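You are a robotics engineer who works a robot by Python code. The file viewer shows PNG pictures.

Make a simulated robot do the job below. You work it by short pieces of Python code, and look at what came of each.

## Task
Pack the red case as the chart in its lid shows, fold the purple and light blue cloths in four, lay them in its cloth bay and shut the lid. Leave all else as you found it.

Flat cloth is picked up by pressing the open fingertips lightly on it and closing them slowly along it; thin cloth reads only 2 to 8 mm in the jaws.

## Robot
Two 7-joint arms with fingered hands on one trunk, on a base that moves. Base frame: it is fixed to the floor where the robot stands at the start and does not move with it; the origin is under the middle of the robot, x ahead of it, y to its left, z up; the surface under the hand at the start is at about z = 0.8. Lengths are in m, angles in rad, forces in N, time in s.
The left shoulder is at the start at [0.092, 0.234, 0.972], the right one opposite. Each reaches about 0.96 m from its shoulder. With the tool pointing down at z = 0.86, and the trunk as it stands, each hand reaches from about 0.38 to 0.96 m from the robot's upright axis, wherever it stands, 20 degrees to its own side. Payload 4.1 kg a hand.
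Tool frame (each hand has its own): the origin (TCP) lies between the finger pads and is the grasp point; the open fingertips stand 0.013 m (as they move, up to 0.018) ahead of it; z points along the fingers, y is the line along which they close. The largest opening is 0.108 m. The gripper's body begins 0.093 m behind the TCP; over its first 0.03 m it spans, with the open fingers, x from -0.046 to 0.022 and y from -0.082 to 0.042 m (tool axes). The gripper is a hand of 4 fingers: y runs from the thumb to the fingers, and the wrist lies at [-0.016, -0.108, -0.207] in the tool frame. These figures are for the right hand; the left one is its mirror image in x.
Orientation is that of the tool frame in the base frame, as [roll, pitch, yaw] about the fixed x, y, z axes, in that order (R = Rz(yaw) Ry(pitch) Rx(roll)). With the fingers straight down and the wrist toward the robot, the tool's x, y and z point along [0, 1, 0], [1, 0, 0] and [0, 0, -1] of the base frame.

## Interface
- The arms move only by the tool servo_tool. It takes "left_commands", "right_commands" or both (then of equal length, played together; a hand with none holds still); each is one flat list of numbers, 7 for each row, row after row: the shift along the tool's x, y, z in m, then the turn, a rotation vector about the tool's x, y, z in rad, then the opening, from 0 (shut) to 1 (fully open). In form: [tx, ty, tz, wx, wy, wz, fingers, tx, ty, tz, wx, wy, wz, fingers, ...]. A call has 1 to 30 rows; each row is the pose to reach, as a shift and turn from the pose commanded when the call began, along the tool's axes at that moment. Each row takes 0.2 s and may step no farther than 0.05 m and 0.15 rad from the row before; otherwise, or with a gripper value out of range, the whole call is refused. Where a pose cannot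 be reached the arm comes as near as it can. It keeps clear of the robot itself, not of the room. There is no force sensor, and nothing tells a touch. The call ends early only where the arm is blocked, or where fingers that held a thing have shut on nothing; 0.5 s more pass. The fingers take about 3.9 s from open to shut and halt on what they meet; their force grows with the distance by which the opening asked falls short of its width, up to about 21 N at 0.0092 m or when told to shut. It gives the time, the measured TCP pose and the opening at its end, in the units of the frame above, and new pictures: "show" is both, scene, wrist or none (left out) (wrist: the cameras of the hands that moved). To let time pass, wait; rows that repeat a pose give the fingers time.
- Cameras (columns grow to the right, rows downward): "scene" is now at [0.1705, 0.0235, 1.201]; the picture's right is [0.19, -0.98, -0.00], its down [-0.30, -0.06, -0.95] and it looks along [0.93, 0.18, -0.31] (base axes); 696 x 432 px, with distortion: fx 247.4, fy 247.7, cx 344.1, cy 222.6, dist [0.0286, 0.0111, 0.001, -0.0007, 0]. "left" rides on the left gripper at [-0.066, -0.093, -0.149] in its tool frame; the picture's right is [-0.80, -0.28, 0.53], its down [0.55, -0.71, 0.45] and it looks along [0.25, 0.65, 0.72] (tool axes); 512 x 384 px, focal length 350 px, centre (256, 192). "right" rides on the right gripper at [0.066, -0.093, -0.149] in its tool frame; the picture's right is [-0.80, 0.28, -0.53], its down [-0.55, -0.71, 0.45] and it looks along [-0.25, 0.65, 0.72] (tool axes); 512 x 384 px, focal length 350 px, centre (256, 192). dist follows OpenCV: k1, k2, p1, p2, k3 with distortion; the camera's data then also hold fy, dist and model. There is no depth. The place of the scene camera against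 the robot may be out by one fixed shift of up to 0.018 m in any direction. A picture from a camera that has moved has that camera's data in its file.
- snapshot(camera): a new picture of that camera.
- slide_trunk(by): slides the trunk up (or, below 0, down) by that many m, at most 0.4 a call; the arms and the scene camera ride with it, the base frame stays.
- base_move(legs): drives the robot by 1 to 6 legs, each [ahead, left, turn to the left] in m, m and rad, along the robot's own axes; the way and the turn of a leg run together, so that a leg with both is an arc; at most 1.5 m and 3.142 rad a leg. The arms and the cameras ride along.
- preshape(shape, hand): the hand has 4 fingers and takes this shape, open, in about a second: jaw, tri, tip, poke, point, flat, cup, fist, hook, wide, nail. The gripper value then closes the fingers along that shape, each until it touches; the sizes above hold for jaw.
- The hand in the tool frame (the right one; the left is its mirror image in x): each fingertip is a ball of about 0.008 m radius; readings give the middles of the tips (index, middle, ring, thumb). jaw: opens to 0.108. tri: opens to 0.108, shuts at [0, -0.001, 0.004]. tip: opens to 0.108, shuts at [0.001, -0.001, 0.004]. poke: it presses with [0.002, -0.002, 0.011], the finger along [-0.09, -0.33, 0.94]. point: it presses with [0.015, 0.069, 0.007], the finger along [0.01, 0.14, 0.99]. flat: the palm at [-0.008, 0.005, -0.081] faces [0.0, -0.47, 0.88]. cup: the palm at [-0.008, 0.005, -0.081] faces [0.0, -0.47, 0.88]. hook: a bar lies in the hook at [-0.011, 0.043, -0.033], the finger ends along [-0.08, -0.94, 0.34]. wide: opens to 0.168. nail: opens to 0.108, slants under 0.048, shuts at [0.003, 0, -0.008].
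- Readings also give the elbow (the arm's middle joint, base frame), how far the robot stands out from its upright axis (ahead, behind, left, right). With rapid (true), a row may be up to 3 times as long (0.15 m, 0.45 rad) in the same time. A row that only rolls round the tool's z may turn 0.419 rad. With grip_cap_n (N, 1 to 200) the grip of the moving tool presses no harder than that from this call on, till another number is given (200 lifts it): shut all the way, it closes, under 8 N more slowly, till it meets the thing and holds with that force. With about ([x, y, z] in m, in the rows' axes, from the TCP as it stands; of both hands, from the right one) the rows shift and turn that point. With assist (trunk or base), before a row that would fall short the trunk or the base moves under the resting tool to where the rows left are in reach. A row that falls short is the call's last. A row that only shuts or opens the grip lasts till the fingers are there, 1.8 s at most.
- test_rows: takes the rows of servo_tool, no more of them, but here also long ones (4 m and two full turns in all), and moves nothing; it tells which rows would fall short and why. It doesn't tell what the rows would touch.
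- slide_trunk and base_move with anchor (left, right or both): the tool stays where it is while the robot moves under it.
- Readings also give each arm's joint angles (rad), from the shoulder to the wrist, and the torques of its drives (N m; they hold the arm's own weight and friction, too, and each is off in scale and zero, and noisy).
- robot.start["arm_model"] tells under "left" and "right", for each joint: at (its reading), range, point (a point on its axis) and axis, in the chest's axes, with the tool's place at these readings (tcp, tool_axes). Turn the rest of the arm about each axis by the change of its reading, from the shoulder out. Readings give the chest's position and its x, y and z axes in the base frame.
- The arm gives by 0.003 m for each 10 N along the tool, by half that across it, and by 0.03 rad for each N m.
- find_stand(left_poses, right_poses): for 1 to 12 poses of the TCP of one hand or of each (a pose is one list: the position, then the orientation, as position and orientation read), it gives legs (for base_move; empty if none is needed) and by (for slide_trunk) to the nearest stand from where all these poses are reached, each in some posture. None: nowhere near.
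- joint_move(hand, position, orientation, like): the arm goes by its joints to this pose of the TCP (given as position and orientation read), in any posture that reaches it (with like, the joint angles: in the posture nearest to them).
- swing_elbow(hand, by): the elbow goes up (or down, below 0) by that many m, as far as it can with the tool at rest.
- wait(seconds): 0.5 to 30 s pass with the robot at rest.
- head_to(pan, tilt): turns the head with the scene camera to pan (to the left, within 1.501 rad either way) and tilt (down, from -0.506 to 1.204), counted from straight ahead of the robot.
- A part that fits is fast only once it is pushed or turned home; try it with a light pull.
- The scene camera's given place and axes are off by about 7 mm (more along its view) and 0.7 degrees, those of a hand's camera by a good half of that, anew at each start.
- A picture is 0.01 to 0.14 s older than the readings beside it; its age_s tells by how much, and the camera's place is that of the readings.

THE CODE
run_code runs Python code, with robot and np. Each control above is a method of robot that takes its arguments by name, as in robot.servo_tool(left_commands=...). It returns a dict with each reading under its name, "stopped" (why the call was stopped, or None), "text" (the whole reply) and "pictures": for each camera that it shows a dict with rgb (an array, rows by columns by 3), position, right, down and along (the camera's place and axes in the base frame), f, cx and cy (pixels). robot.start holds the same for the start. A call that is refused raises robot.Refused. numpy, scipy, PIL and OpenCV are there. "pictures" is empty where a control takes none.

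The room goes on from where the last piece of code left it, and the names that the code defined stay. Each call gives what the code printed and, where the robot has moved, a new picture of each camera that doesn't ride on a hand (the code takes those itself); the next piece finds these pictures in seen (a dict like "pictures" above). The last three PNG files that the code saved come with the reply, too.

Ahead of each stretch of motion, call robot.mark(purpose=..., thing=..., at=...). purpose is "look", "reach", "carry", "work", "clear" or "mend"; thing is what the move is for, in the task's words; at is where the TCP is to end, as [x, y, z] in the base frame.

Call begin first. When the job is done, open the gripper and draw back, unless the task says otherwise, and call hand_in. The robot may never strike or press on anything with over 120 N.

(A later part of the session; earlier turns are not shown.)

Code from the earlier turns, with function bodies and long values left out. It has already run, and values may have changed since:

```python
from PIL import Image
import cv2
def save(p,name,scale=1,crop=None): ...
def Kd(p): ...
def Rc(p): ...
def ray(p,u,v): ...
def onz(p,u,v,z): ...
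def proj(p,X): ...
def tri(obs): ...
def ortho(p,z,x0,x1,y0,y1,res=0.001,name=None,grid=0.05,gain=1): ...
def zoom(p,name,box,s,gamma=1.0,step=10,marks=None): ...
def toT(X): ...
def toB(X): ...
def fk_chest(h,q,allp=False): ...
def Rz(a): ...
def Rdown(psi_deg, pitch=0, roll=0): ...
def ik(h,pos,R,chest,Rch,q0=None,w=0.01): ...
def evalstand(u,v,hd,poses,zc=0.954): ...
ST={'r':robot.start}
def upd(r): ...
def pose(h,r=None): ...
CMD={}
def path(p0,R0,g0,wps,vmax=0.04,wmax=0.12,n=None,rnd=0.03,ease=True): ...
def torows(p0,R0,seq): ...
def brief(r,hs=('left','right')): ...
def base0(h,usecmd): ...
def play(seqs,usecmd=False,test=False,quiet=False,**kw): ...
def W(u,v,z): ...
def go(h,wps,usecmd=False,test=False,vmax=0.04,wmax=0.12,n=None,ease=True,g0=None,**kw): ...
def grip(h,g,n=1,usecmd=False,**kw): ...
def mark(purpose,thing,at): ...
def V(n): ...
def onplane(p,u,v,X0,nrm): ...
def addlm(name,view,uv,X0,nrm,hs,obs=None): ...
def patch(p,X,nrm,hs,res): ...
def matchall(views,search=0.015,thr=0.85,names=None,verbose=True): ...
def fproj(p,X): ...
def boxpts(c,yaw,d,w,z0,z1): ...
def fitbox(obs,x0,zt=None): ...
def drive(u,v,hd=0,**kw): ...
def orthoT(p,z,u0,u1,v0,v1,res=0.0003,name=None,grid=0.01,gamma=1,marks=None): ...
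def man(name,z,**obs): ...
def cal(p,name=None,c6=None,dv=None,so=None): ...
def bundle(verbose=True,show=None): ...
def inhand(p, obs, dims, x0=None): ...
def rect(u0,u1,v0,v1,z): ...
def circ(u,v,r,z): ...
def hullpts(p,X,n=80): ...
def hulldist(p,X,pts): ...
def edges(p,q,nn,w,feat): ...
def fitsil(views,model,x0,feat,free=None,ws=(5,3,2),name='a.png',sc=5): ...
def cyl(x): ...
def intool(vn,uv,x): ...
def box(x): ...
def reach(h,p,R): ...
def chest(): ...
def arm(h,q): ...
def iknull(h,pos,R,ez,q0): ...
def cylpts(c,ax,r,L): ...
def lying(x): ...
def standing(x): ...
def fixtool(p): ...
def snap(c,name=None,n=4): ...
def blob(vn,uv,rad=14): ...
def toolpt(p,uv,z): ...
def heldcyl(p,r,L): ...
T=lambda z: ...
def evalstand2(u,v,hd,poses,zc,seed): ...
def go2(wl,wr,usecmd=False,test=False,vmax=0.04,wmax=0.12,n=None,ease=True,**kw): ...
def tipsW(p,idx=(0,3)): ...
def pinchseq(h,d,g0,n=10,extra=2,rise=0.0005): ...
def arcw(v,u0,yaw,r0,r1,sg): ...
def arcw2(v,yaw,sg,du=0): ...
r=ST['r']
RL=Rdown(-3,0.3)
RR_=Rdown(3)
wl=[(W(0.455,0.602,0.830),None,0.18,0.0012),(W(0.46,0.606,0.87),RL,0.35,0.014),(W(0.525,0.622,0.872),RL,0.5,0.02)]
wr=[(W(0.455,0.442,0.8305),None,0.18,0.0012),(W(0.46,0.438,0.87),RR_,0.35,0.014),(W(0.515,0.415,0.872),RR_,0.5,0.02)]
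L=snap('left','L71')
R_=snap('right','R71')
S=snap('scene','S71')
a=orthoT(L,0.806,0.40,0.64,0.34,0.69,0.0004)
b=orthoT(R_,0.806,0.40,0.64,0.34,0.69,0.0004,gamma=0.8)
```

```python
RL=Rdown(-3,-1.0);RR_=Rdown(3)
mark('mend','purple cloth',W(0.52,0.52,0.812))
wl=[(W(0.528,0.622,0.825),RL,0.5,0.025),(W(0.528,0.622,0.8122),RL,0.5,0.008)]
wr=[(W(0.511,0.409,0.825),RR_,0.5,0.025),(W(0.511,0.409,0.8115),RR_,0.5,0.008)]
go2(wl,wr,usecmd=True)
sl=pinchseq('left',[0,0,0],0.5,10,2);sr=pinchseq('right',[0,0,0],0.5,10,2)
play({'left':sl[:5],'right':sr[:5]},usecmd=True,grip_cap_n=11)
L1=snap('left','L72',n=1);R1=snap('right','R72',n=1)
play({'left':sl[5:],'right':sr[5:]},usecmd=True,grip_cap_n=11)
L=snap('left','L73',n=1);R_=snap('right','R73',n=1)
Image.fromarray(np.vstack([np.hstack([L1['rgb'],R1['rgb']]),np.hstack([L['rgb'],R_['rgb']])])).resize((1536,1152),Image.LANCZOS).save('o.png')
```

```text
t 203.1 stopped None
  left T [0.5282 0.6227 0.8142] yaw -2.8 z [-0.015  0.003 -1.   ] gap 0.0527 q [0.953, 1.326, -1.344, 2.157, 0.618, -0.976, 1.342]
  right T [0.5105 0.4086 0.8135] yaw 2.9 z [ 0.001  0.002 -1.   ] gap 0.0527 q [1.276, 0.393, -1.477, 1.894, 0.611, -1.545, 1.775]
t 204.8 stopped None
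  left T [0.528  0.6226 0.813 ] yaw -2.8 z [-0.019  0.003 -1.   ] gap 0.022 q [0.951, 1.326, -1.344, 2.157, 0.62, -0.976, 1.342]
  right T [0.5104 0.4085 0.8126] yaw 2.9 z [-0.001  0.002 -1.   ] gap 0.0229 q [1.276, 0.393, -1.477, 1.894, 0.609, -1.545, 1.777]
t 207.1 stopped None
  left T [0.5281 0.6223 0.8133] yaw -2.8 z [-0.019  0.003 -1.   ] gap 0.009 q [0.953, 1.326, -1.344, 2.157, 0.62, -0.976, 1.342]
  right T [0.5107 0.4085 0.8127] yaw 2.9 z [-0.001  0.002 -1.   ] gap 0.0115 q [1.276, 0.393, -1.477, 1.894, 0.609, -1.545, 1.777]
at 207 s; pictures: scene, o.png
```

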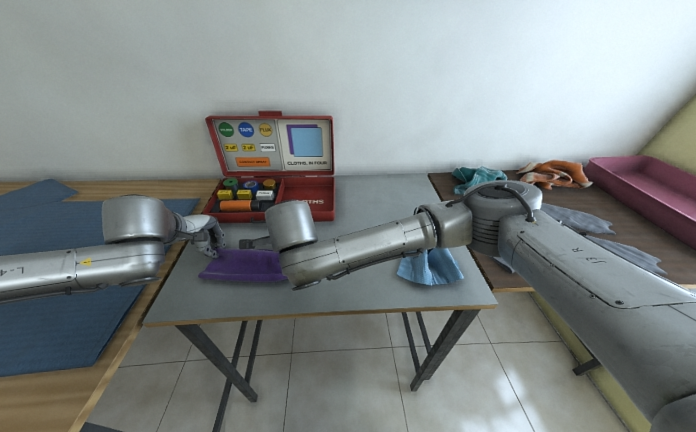

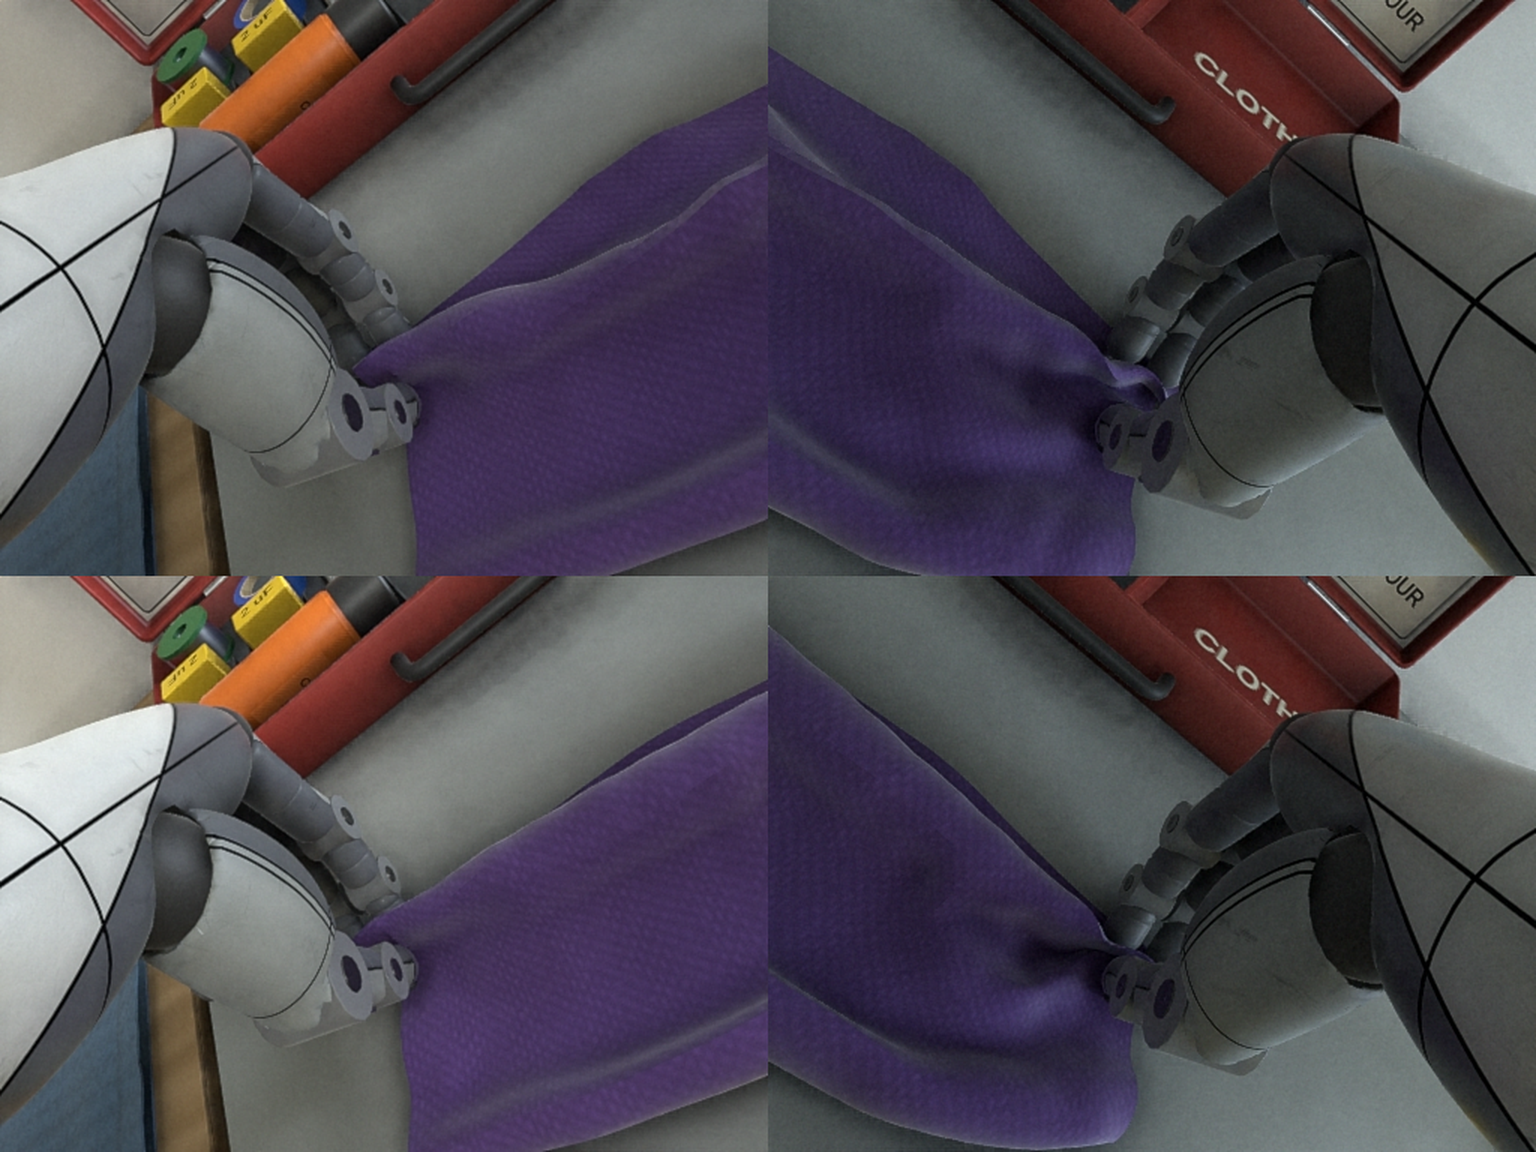

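```python
mark('mend','purple cloth',W(0.50,0.52,0.90))
wl=[(W(0.528,0.622,0.83),None,0,0.009),(W(0.51,0.622,0.90),Rdown(-3),0,0.02)]
wr=[(W(0.511,0.409,0.83),None,0,0.009),(W(0.505,0.409,0.90),None,0,0.02)]
go2(wl,wr,usecmd=True,grip_cap_n=8)
L=snap('left','L74',n=1);R_=snap('right','R74',n=1);S=snap('scene','S74',n=1)
Image.fromarray(np.hstack([L['rgb'],R_['rgb']])).resize((1536,576),Image.LANCZOS).save('o.png')
zoom(S,'z.png',(160,170,360,320),5,0.8)
```

```text
t 209.2 stopped None
  left T [0.5101 0.6227 0.9004] yaw -2.8 z [-0.011  0.001 -1.   ] gap 0.0047 q [1.086, 1.454, -1.293, 2.302, 0.806, -1.051, 1.307]
  right T [0.5049 0.4089 0.9005] yaw 2.9 z [-0.001  0.002 -1.   ] gap 0.004 q [1.382, 0.431, -1.347, 1.99, 0.763, -1.66, 1.754]
at 209 s; pictures: scene, o.png, z.png
```

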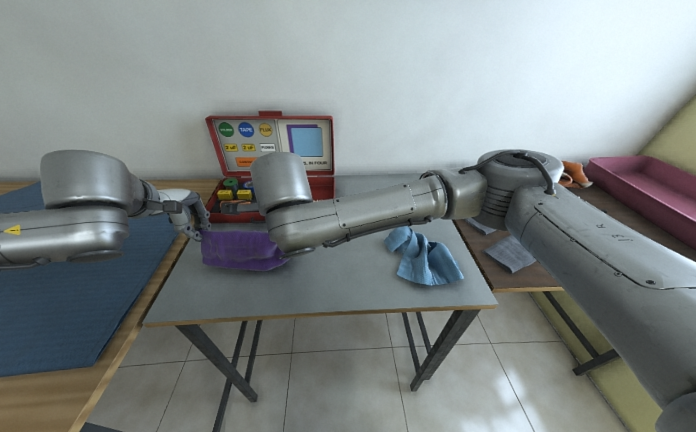

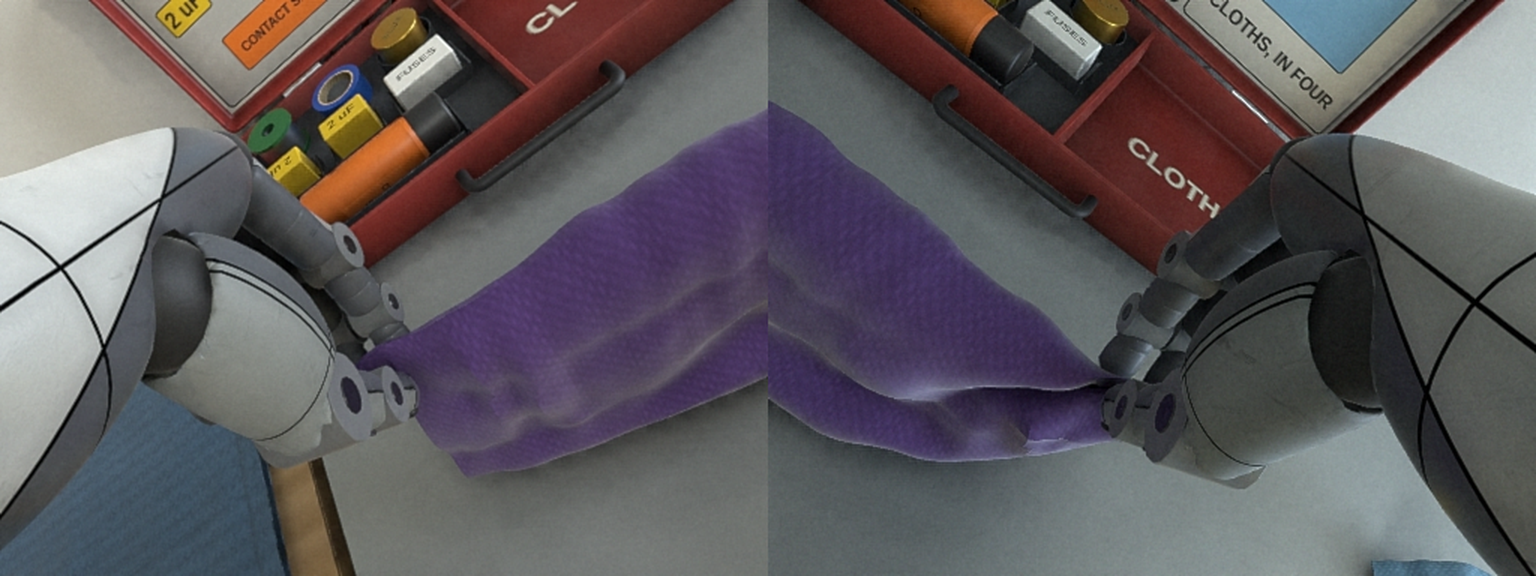

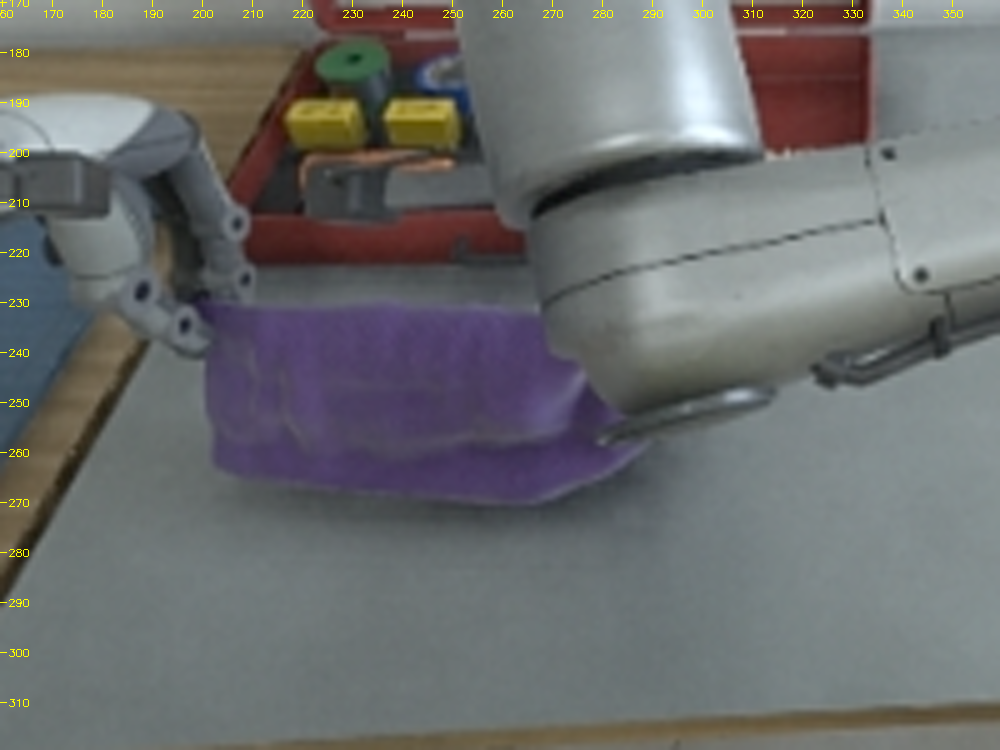

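```python
L=snap('left','L74');R_=snap('right','R74');S=snap('scene','S74')
X,e=tri([(S,202.5,263),(L,311,317)]);print(toT(X),e)
zoom(L,'l.png',(200,60,512,360),3.5,0.7);zoom(R_,'r.png',(0,50,312,350),3.5,0.6)
zoom(S,'z.png',(180,210,320,300),8,0.8)
```

```text
[0.496  0.6391 0.8117] [array([ 0.9, -0.5]), array([-1.1,  2.9])]
at 209 s; pictures: l.png, r.png, z.png
```

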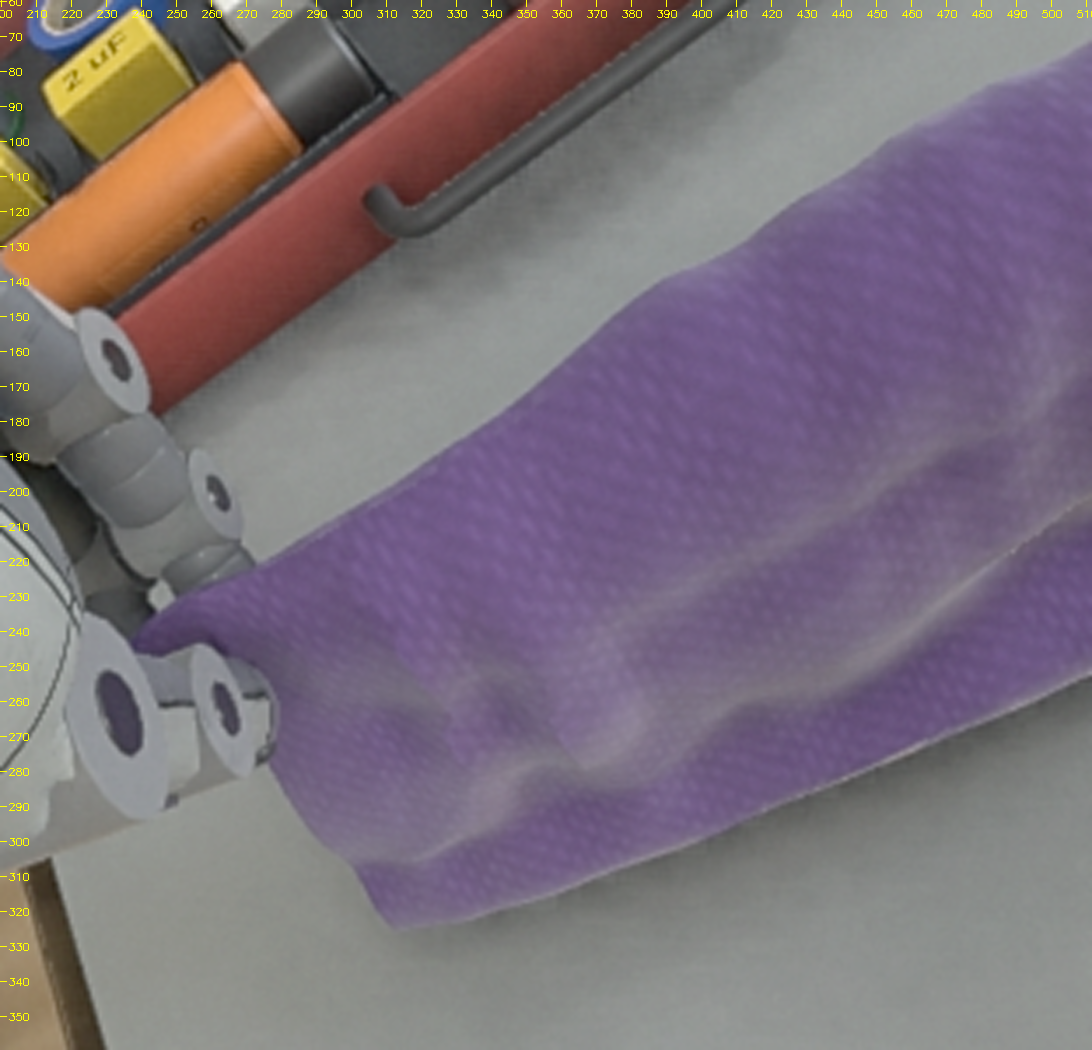

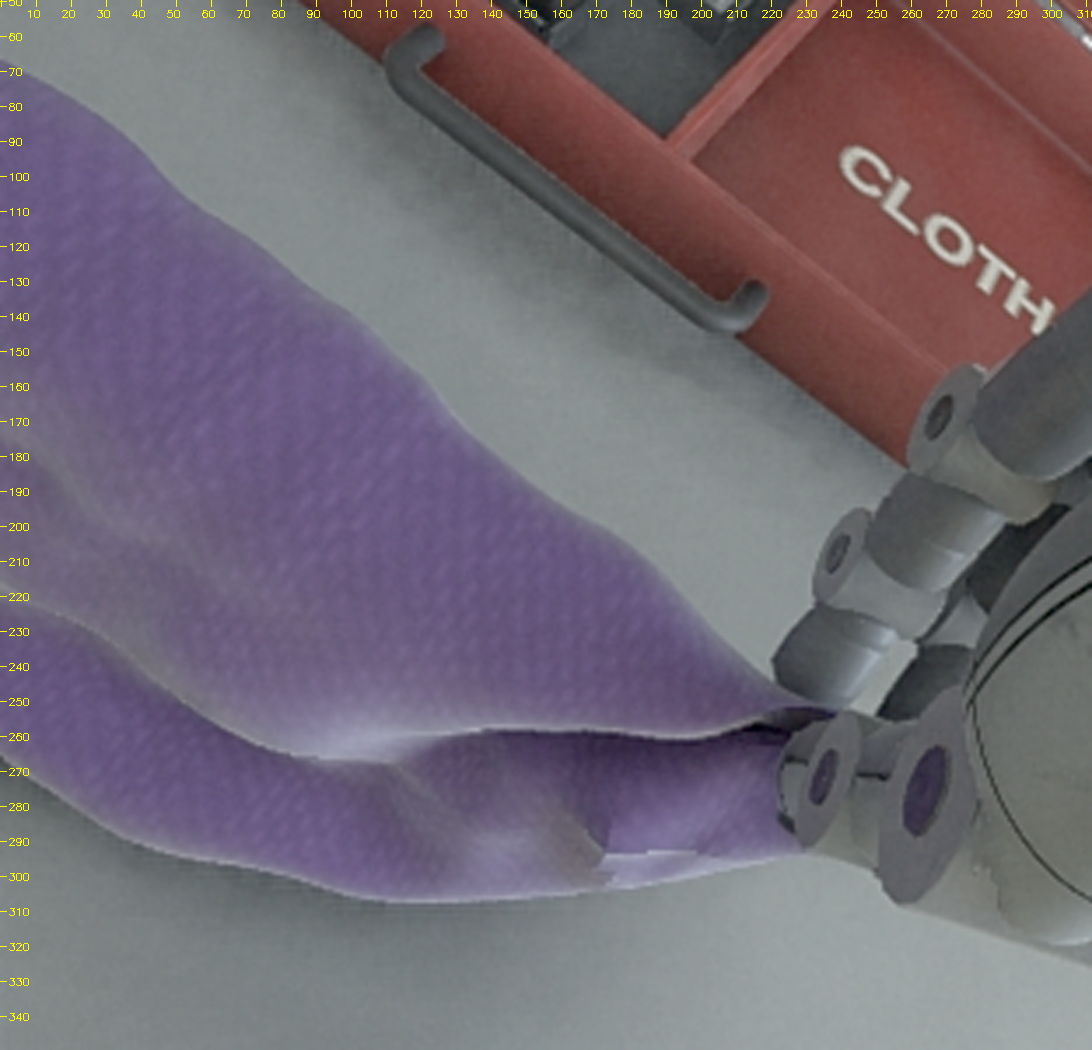

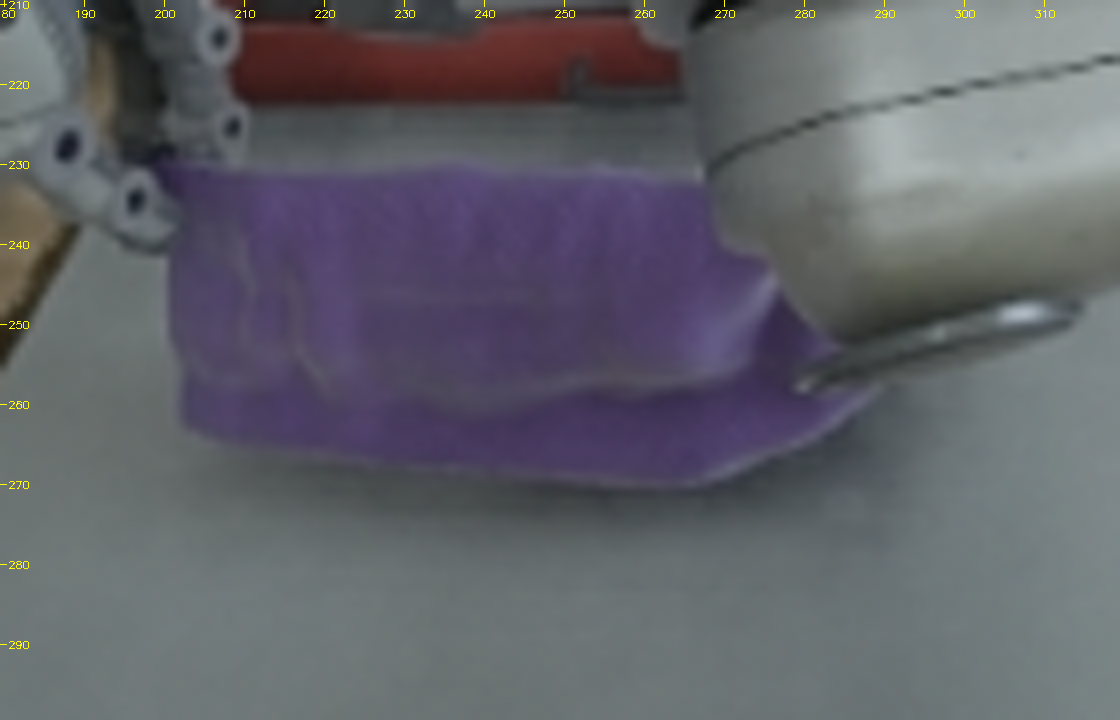

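```python
mark('mend','purple cloth',W(0.55,0.52,1.03))
wl=[(W(0.55,0.623,1.03),None,0,0.03)]
wr=[(W(0.545,0.408,1.03),None,0,0.03)]
go2(wl,wr,usecmd=True)
L=snap('left','L75',n=1);R_=snap('right','R75',n=1);S=snap('scene','S75',n=1)
Image.fromarray(np.hstack([L['rgb'],R_['rgb']])).resize((1536,576),Image.LANCZOS).save('o.png')
zoom(S,'z.png',(160,120,360,300),5,0.8)
```

```text
t 211.4 stopped None
  left T [0.5511 0.6231 1.0298] yaw -2.8 z [-0.002 -0.002 -1.   ] gap 0.005 q [1.358, 1.459, -1.199, 2.185, 1.189, -1.171, 1.108]
  right T [0.545  0.4075 1.0298] yaw 2.9 z [-0.002  0.002 -1.   ] gap 0.0037 q [1.559, 0.471, -1.164, 1.88, 0.99, -1.702, 1.597]
at 211 s; pictures: scene, o.png, z.png
```

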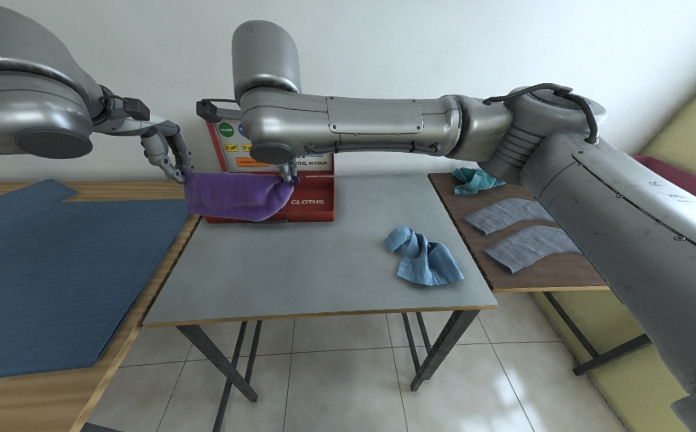

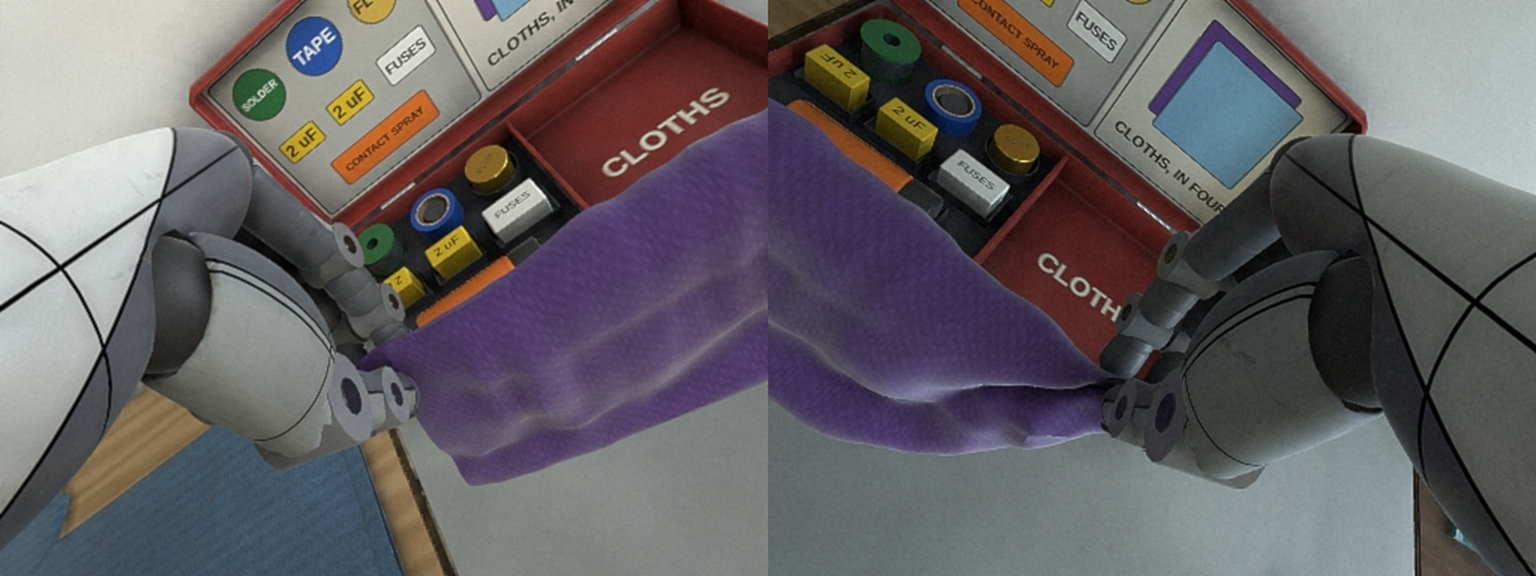

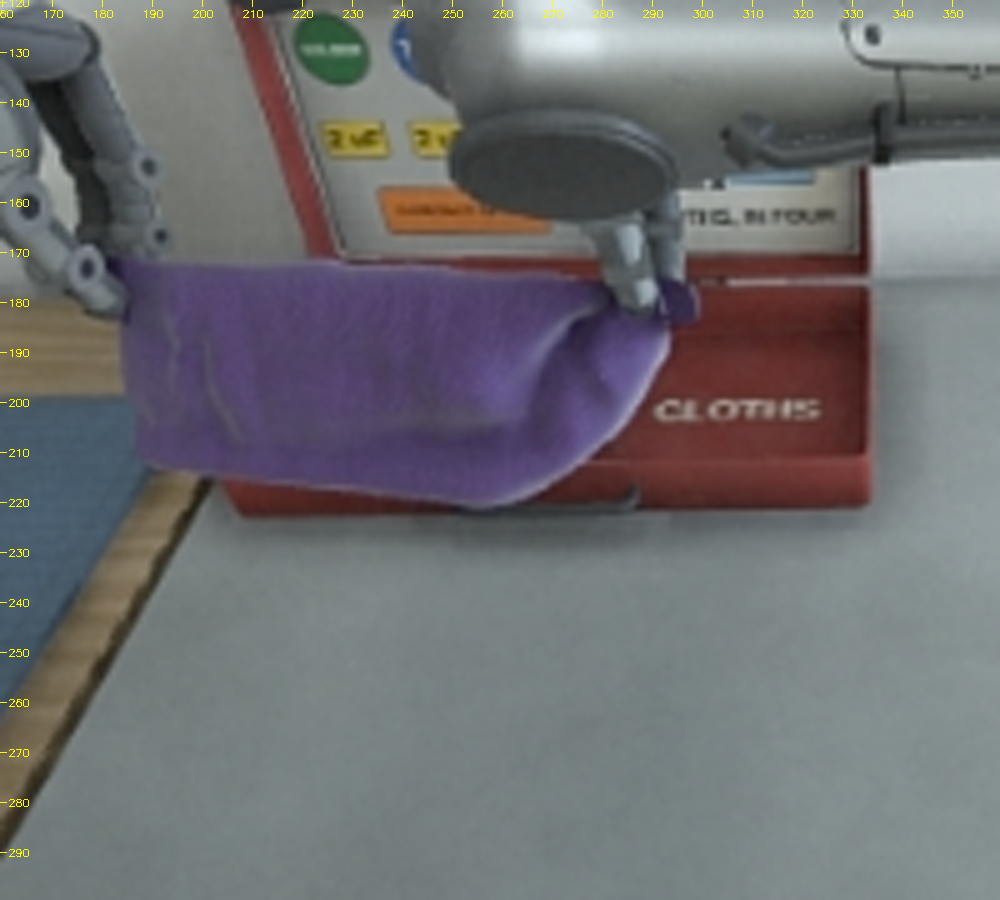

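```python
L=snap('left','L75',n=6);R_=snap('right','R75',n=6);S=snap('scene','S75',n=8)
def orthoU(p,u,v0,v1,z0,z1,res=0.0004,grid=0.02,gamma=0.7):
    zs=np.arange(z1,z0,-res);vs=np.arange(v1,v0,-res);Z,Vv=np.meshgrid(zs,vs,indexing='ij')
    pts=toB(np.stack([np.full(Z.size,u),Vv.ravel(),Z.ravel()],1));uv=proj(p,pts).astype(np.float32)
    uv[(pts-p['position'])@p['along']<0.02]=-10
    im=cv2.remap(p['rgb'],uv[:,0].reshape(Z.shape),uv[:,1].reshape(Z.shape),cv2.INTER_CUBIC)
    im=((im/255.)**gamma*255).astype(np.uint8);ov=im.copy()
    for x in np.arange(np.ceil(z0/grid)*grid,z1,grid): k=int(round((z1-x)/res));cv2.line(ov,(0,k),(im.shape[1],k),(255,255,0),1)
    for y in np.arange(np.ceil(v0/grid)*grid,v1,grid): k=int(round((v1-y)/res));cv2.line(ov,(k,0),(k,im.shape[0]),(255,255,0),1)
    im=cv2.addWeighted(ov,0.15,im,0.85,0)
    for x in np.arange(np.ceil(z0/grid)*grid,z1,grid): k=int(round((z1-x)/res));cv2.putText(im,'%.2f'%x,(2,k-2),0,0.35,(255,255,0),1)
    for y in np.arange(np.ceil(v0/grid)*grid,v1,grid): k=int(round((v1-y)/res));cv2.putText(im,'%.2f'%y,(k+1,12),0,0.35,(255,255,0),1)
    return im
Image.fromarray(np.vstack([orthoU(p,0.548,0.35,0.68,0.88,1.07) for p in (S,L,R_)])).save('o.png')
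zoom(S,'z.png',(176,160,310,230),9,0.7)
zoom(R_,'r.png',(0,120,300,330),4,0.6)
```

```text
at 211 s; pictures: o.png, z.png, r.png
```

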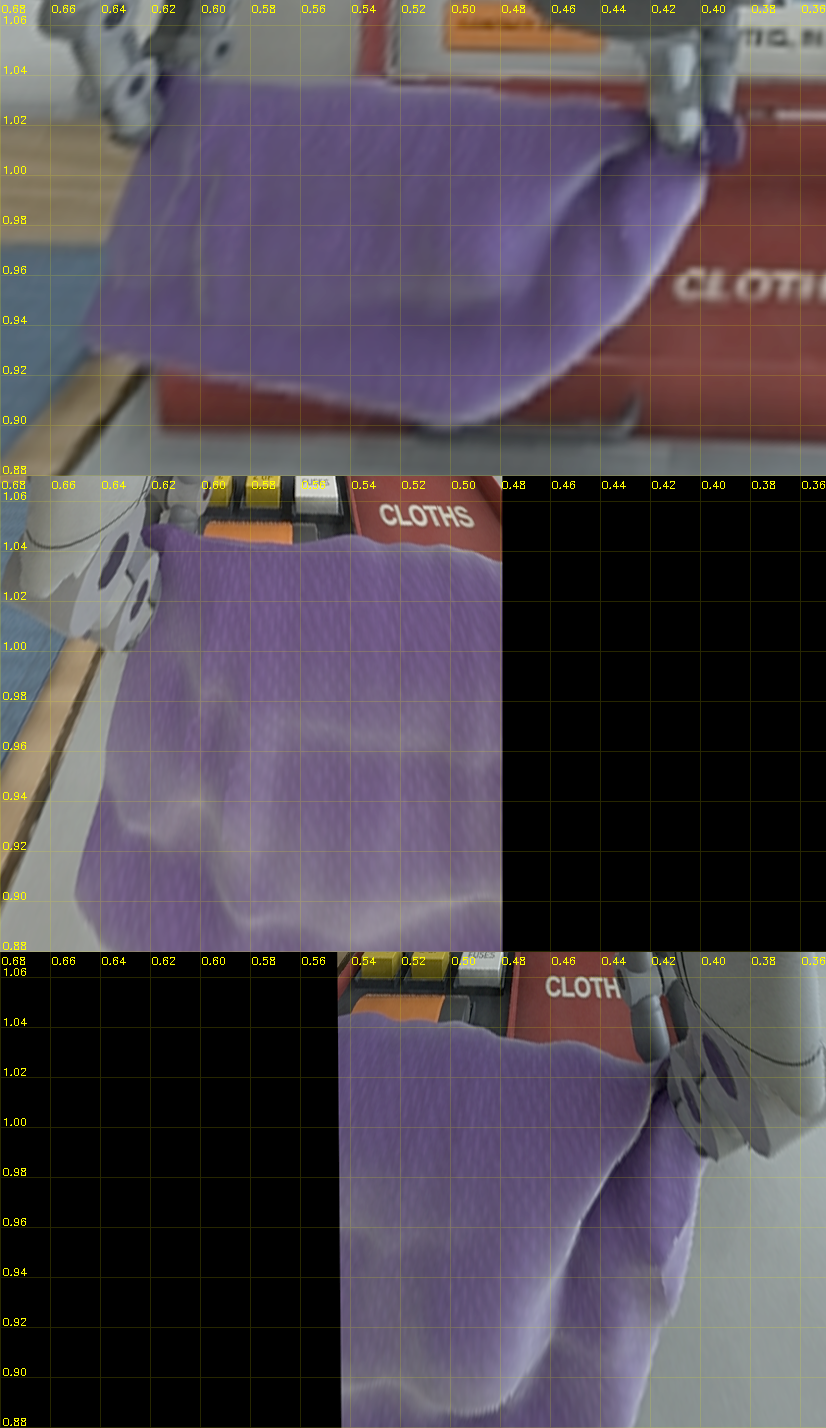

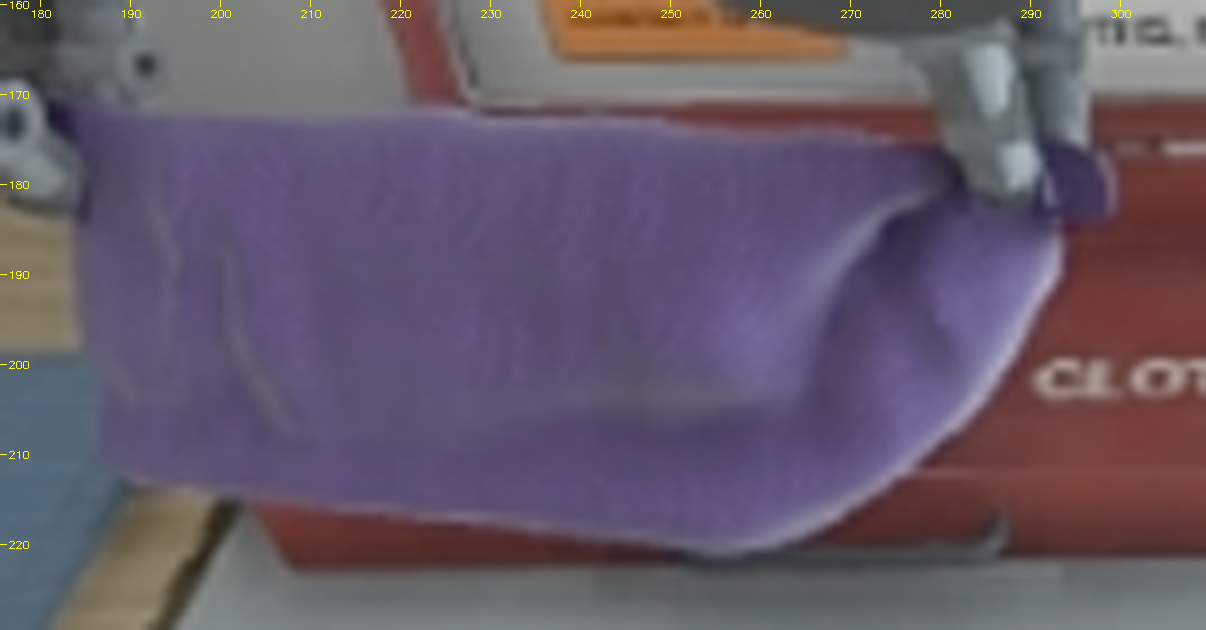

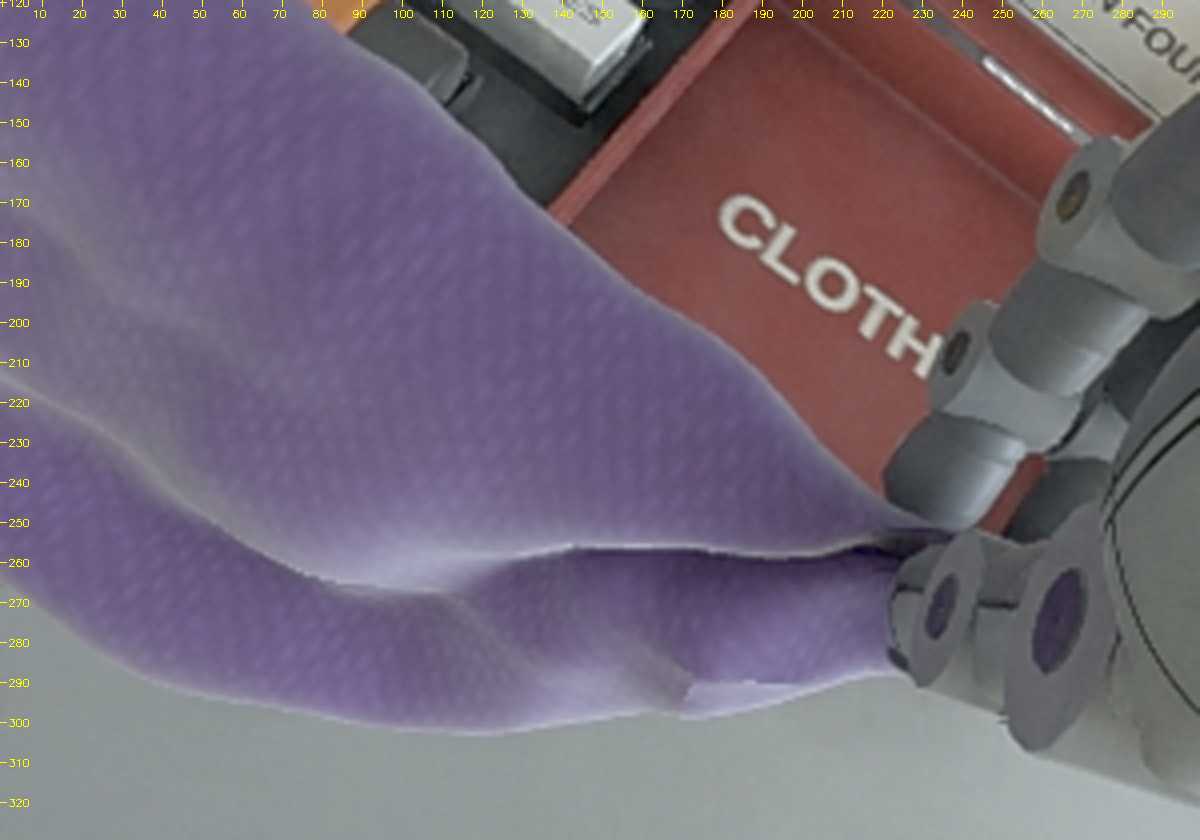

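```python
mark('mend','purple cloth',W(0.565,0.52,0.815))
RLp=Rdown(-3,-1.0)
wl=[(W(0.45,0.615,0.94),None,0,0.035),(W(0.555,0.615,0.842),None,0,0.025),(W(0.568,0.615,0.832),RLp,0,0.015),(W(0.566,0.615,0.8135),RLp,0,0.008)]
wr=[(W(0.445,0.40,0.94),None,0,0.035),(W(0.55,0.40,0.842),None,0,0.025),(W(0.563,0.40,0.832),None,0,0.015),(W(0.561,0.40,0.8185),None,0,0.008)]
go2(wl,wr,usecmd=True,test=True)
for y in (-90,-70,-50,50,70): print(y,end=' ');reach('left',W(0.58,0.60,0.812),Rdown(y))
```

```text
15 rows: every row is in reach
left fingertips at the last pose, as now bent (base frame): [[0.776, 0.309, 0.809], [0.782, 0.326, 0.81], [0.781, 0.347, 0.884], [0.764, 0.324, 0.811]]
right fingertips at the last pose, as now bent (base frame): [[0.689, 0.132, 0.814], [0.682, 0.114, 0.814], [0.663, 0.103, 0.889], [0.671, 0.13, 0.816]]
-90 every row is in reach
-70 every row is in reach
-50 every row is in reach
50 every row is in reach
70 every row is in reach
at 211 s; pictures: scene
```

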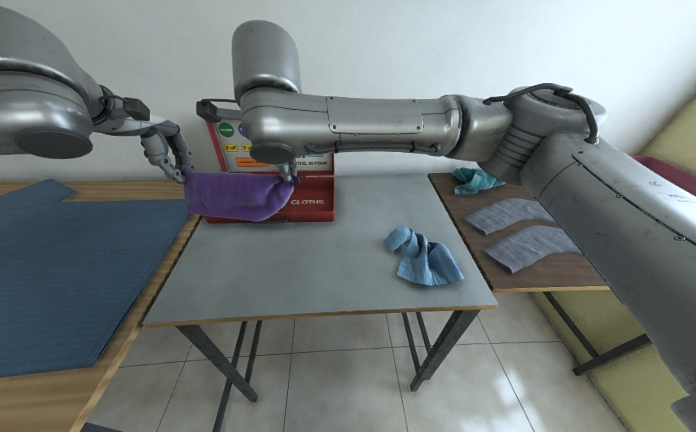

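```python
go2(wl,wr,usecmd=True)
L1=snap('left','L76',n=1);R1=snap('right','R76',n=1)
p0,R0=CMD['left']
seq=[(p0,R0,0.05*k) for k in range(2,11)]
seq+=path(p0,R0,0.5,[(W(0.566,0.615,0.835),None,0.5,0.015),(W(0.57,0.612,0.875),Rdown(-35),0.5,0.03)],wmax=0.14)
play({'left':seq},usecmd=True)
L=snap('left','L77');R_=snap('right','R77');S=snap('scene','S77')
Image.fromarray(np.vstack([np.hstack([L1['rgb'],R1['rgb']]),np.hstack([L['rgb'],R_['rgb']])])).resize((1536,1152),Image.LANCZOS).save('p.png')
a=orthoT(L,0.806,0.42,0.65,0.34,0.69,0.0004);b=orthoT(R_,0.806,0.42,0.65,0.34,0.69,0.0004,gamma=0.8)
Image.fromarray(np.vstack([a,b])).save('o.png')
zoom(S,'z.png',(160,170,360,320),5,0.8)
```

```text
t 214.9 stopped None
  left T [0.5663 0.6149 0.8145] yaw -2.8 z [-0.018 -0.002 -1.   ] gap 0.0028 q [1.009, 1.257, -1.349, 2.046, 0.684, -0.96, 1.29]
  right T [0.5607 0.3994 0.8185] yaw 2.9 z [-0.001  0.002 -1.   ] gap 0.0037 q [1.316, 0.415, -1.471, 1.773, 0.66, -1.429, 1.696]
t 219.4 stopped None
  left T [0.5704 0.6123 0.875 ] yaw -34.8 z [-0.007  0.002 -1.   ] gap 0.0536 q [1.21, 1.363, -1.408, 2.004, 1.251, -0.661, 0.457]
at 219 s; pictures: scene, p.png, o.png, z.png
```

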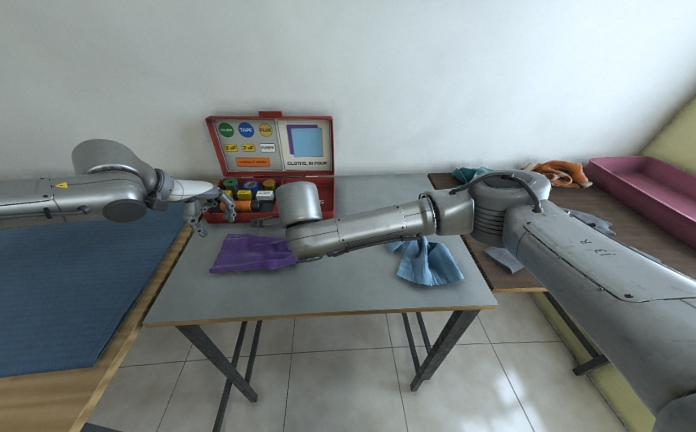

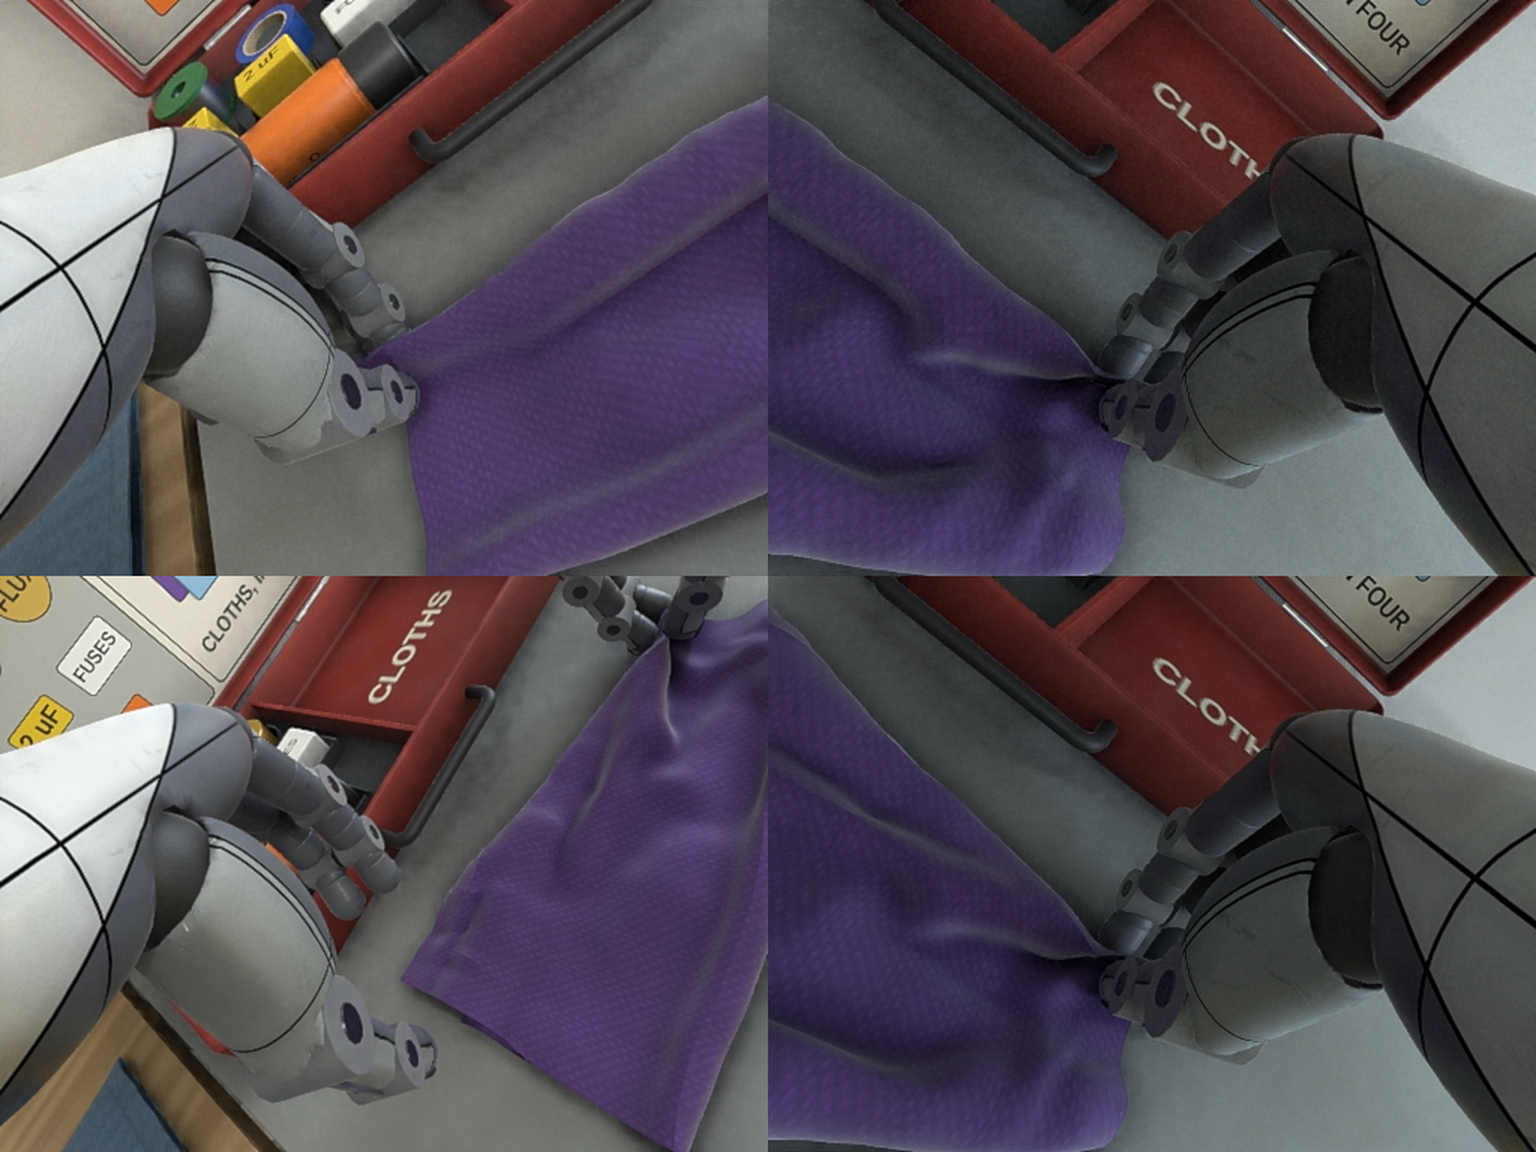

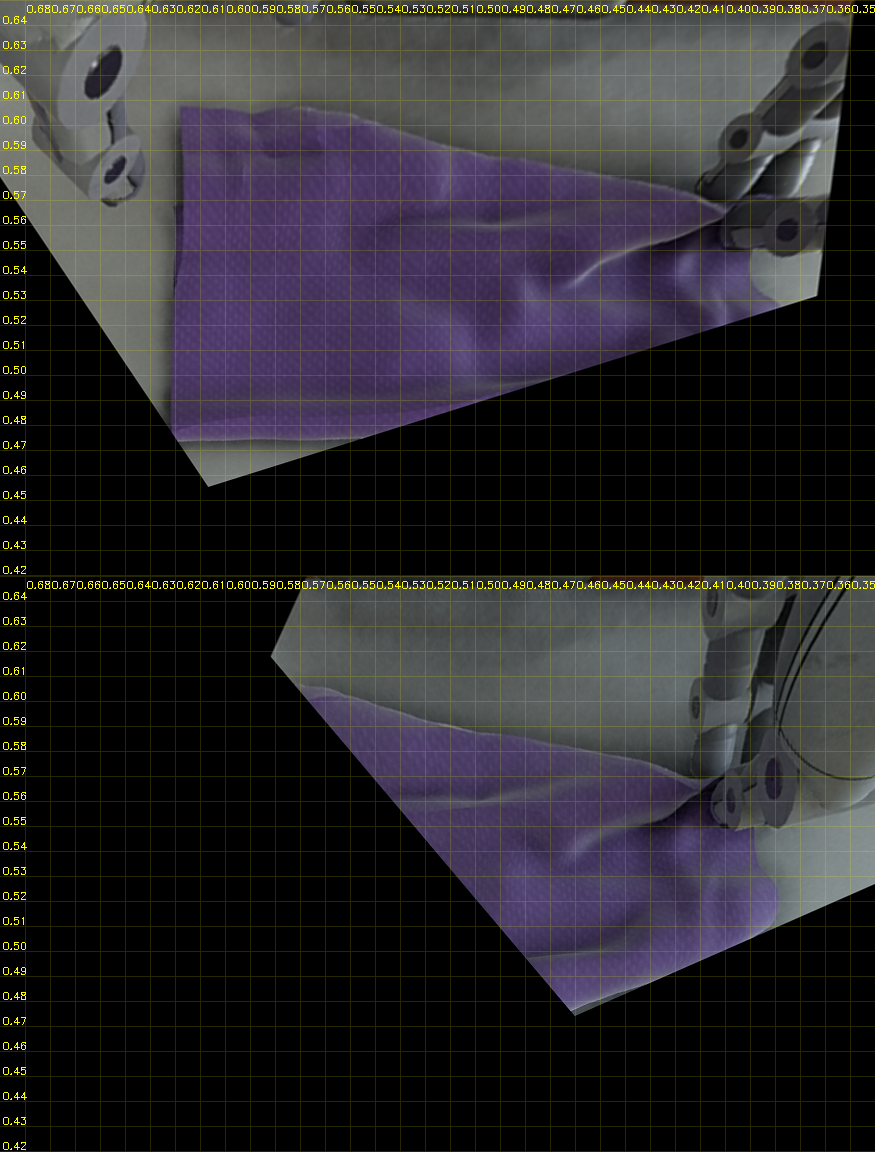

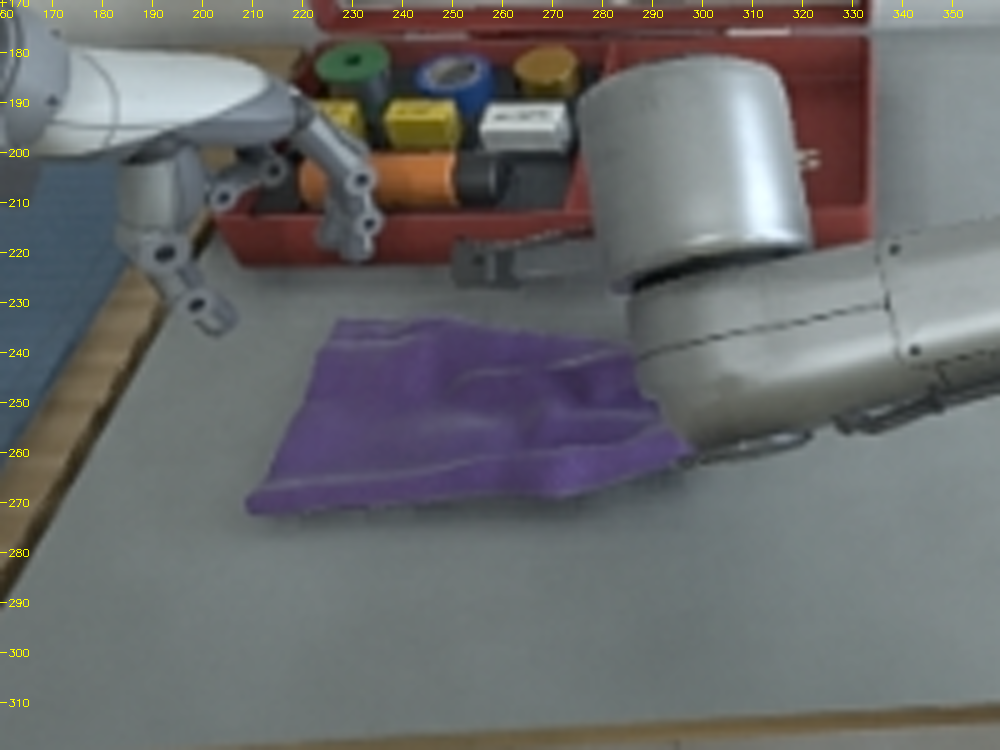

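```python
mark('mend','purple cloth',W(0.57,0.41,0.875))
p0,R0=CMD['right']
pd=W(0.561,0.40,0.8122)
seq=[(p0*0.4+pd*0.6,R0,0),(pd,R0,0.05)]+[(pd,R0,0.05*k) for k in range(2,11)]
seq+=path(pd,R0,0.5,[(W(0.561,0.40,0.835),None,0.5,0.015),(W(0.568,0.405,0.875),Rdown(40),0.45,0.03)],wmax=0.14)
play({'right':seq},usecmd=True)
L=snap('left','L78');R_=snap('right','R78');S=snap('scene','S78')
Image.fromarray(np.hstack([L['rgb'],R_['rgb']])).resize((1536,576),Image.LANCZOS).save('p.png')
a=orthoT(L,0.806,0.44,0.65,0.33,0.65,0.0003,gamma=0.8);b=orthoT(R_,0.806,0.44,0.65,0.33,0.65,0.0003,gamma=0.7)
Image.fromarray(np.vstack([a,b])).save('o.png')
zoom(S,'z.png',(160,170,360,320),5,0.8)
```

```text
t 224.3 stopped None
  right T [0.5683 0.4048 0.8753] yaw 39.7 z [-0.001  0.002 -1.   ] gap 0.049 q [1.419, 0.576, -1.452, 1.815, 0.895, -0.988, 1.056]
at 224 s; pictures: scene, p.png, o.png, z.png
```

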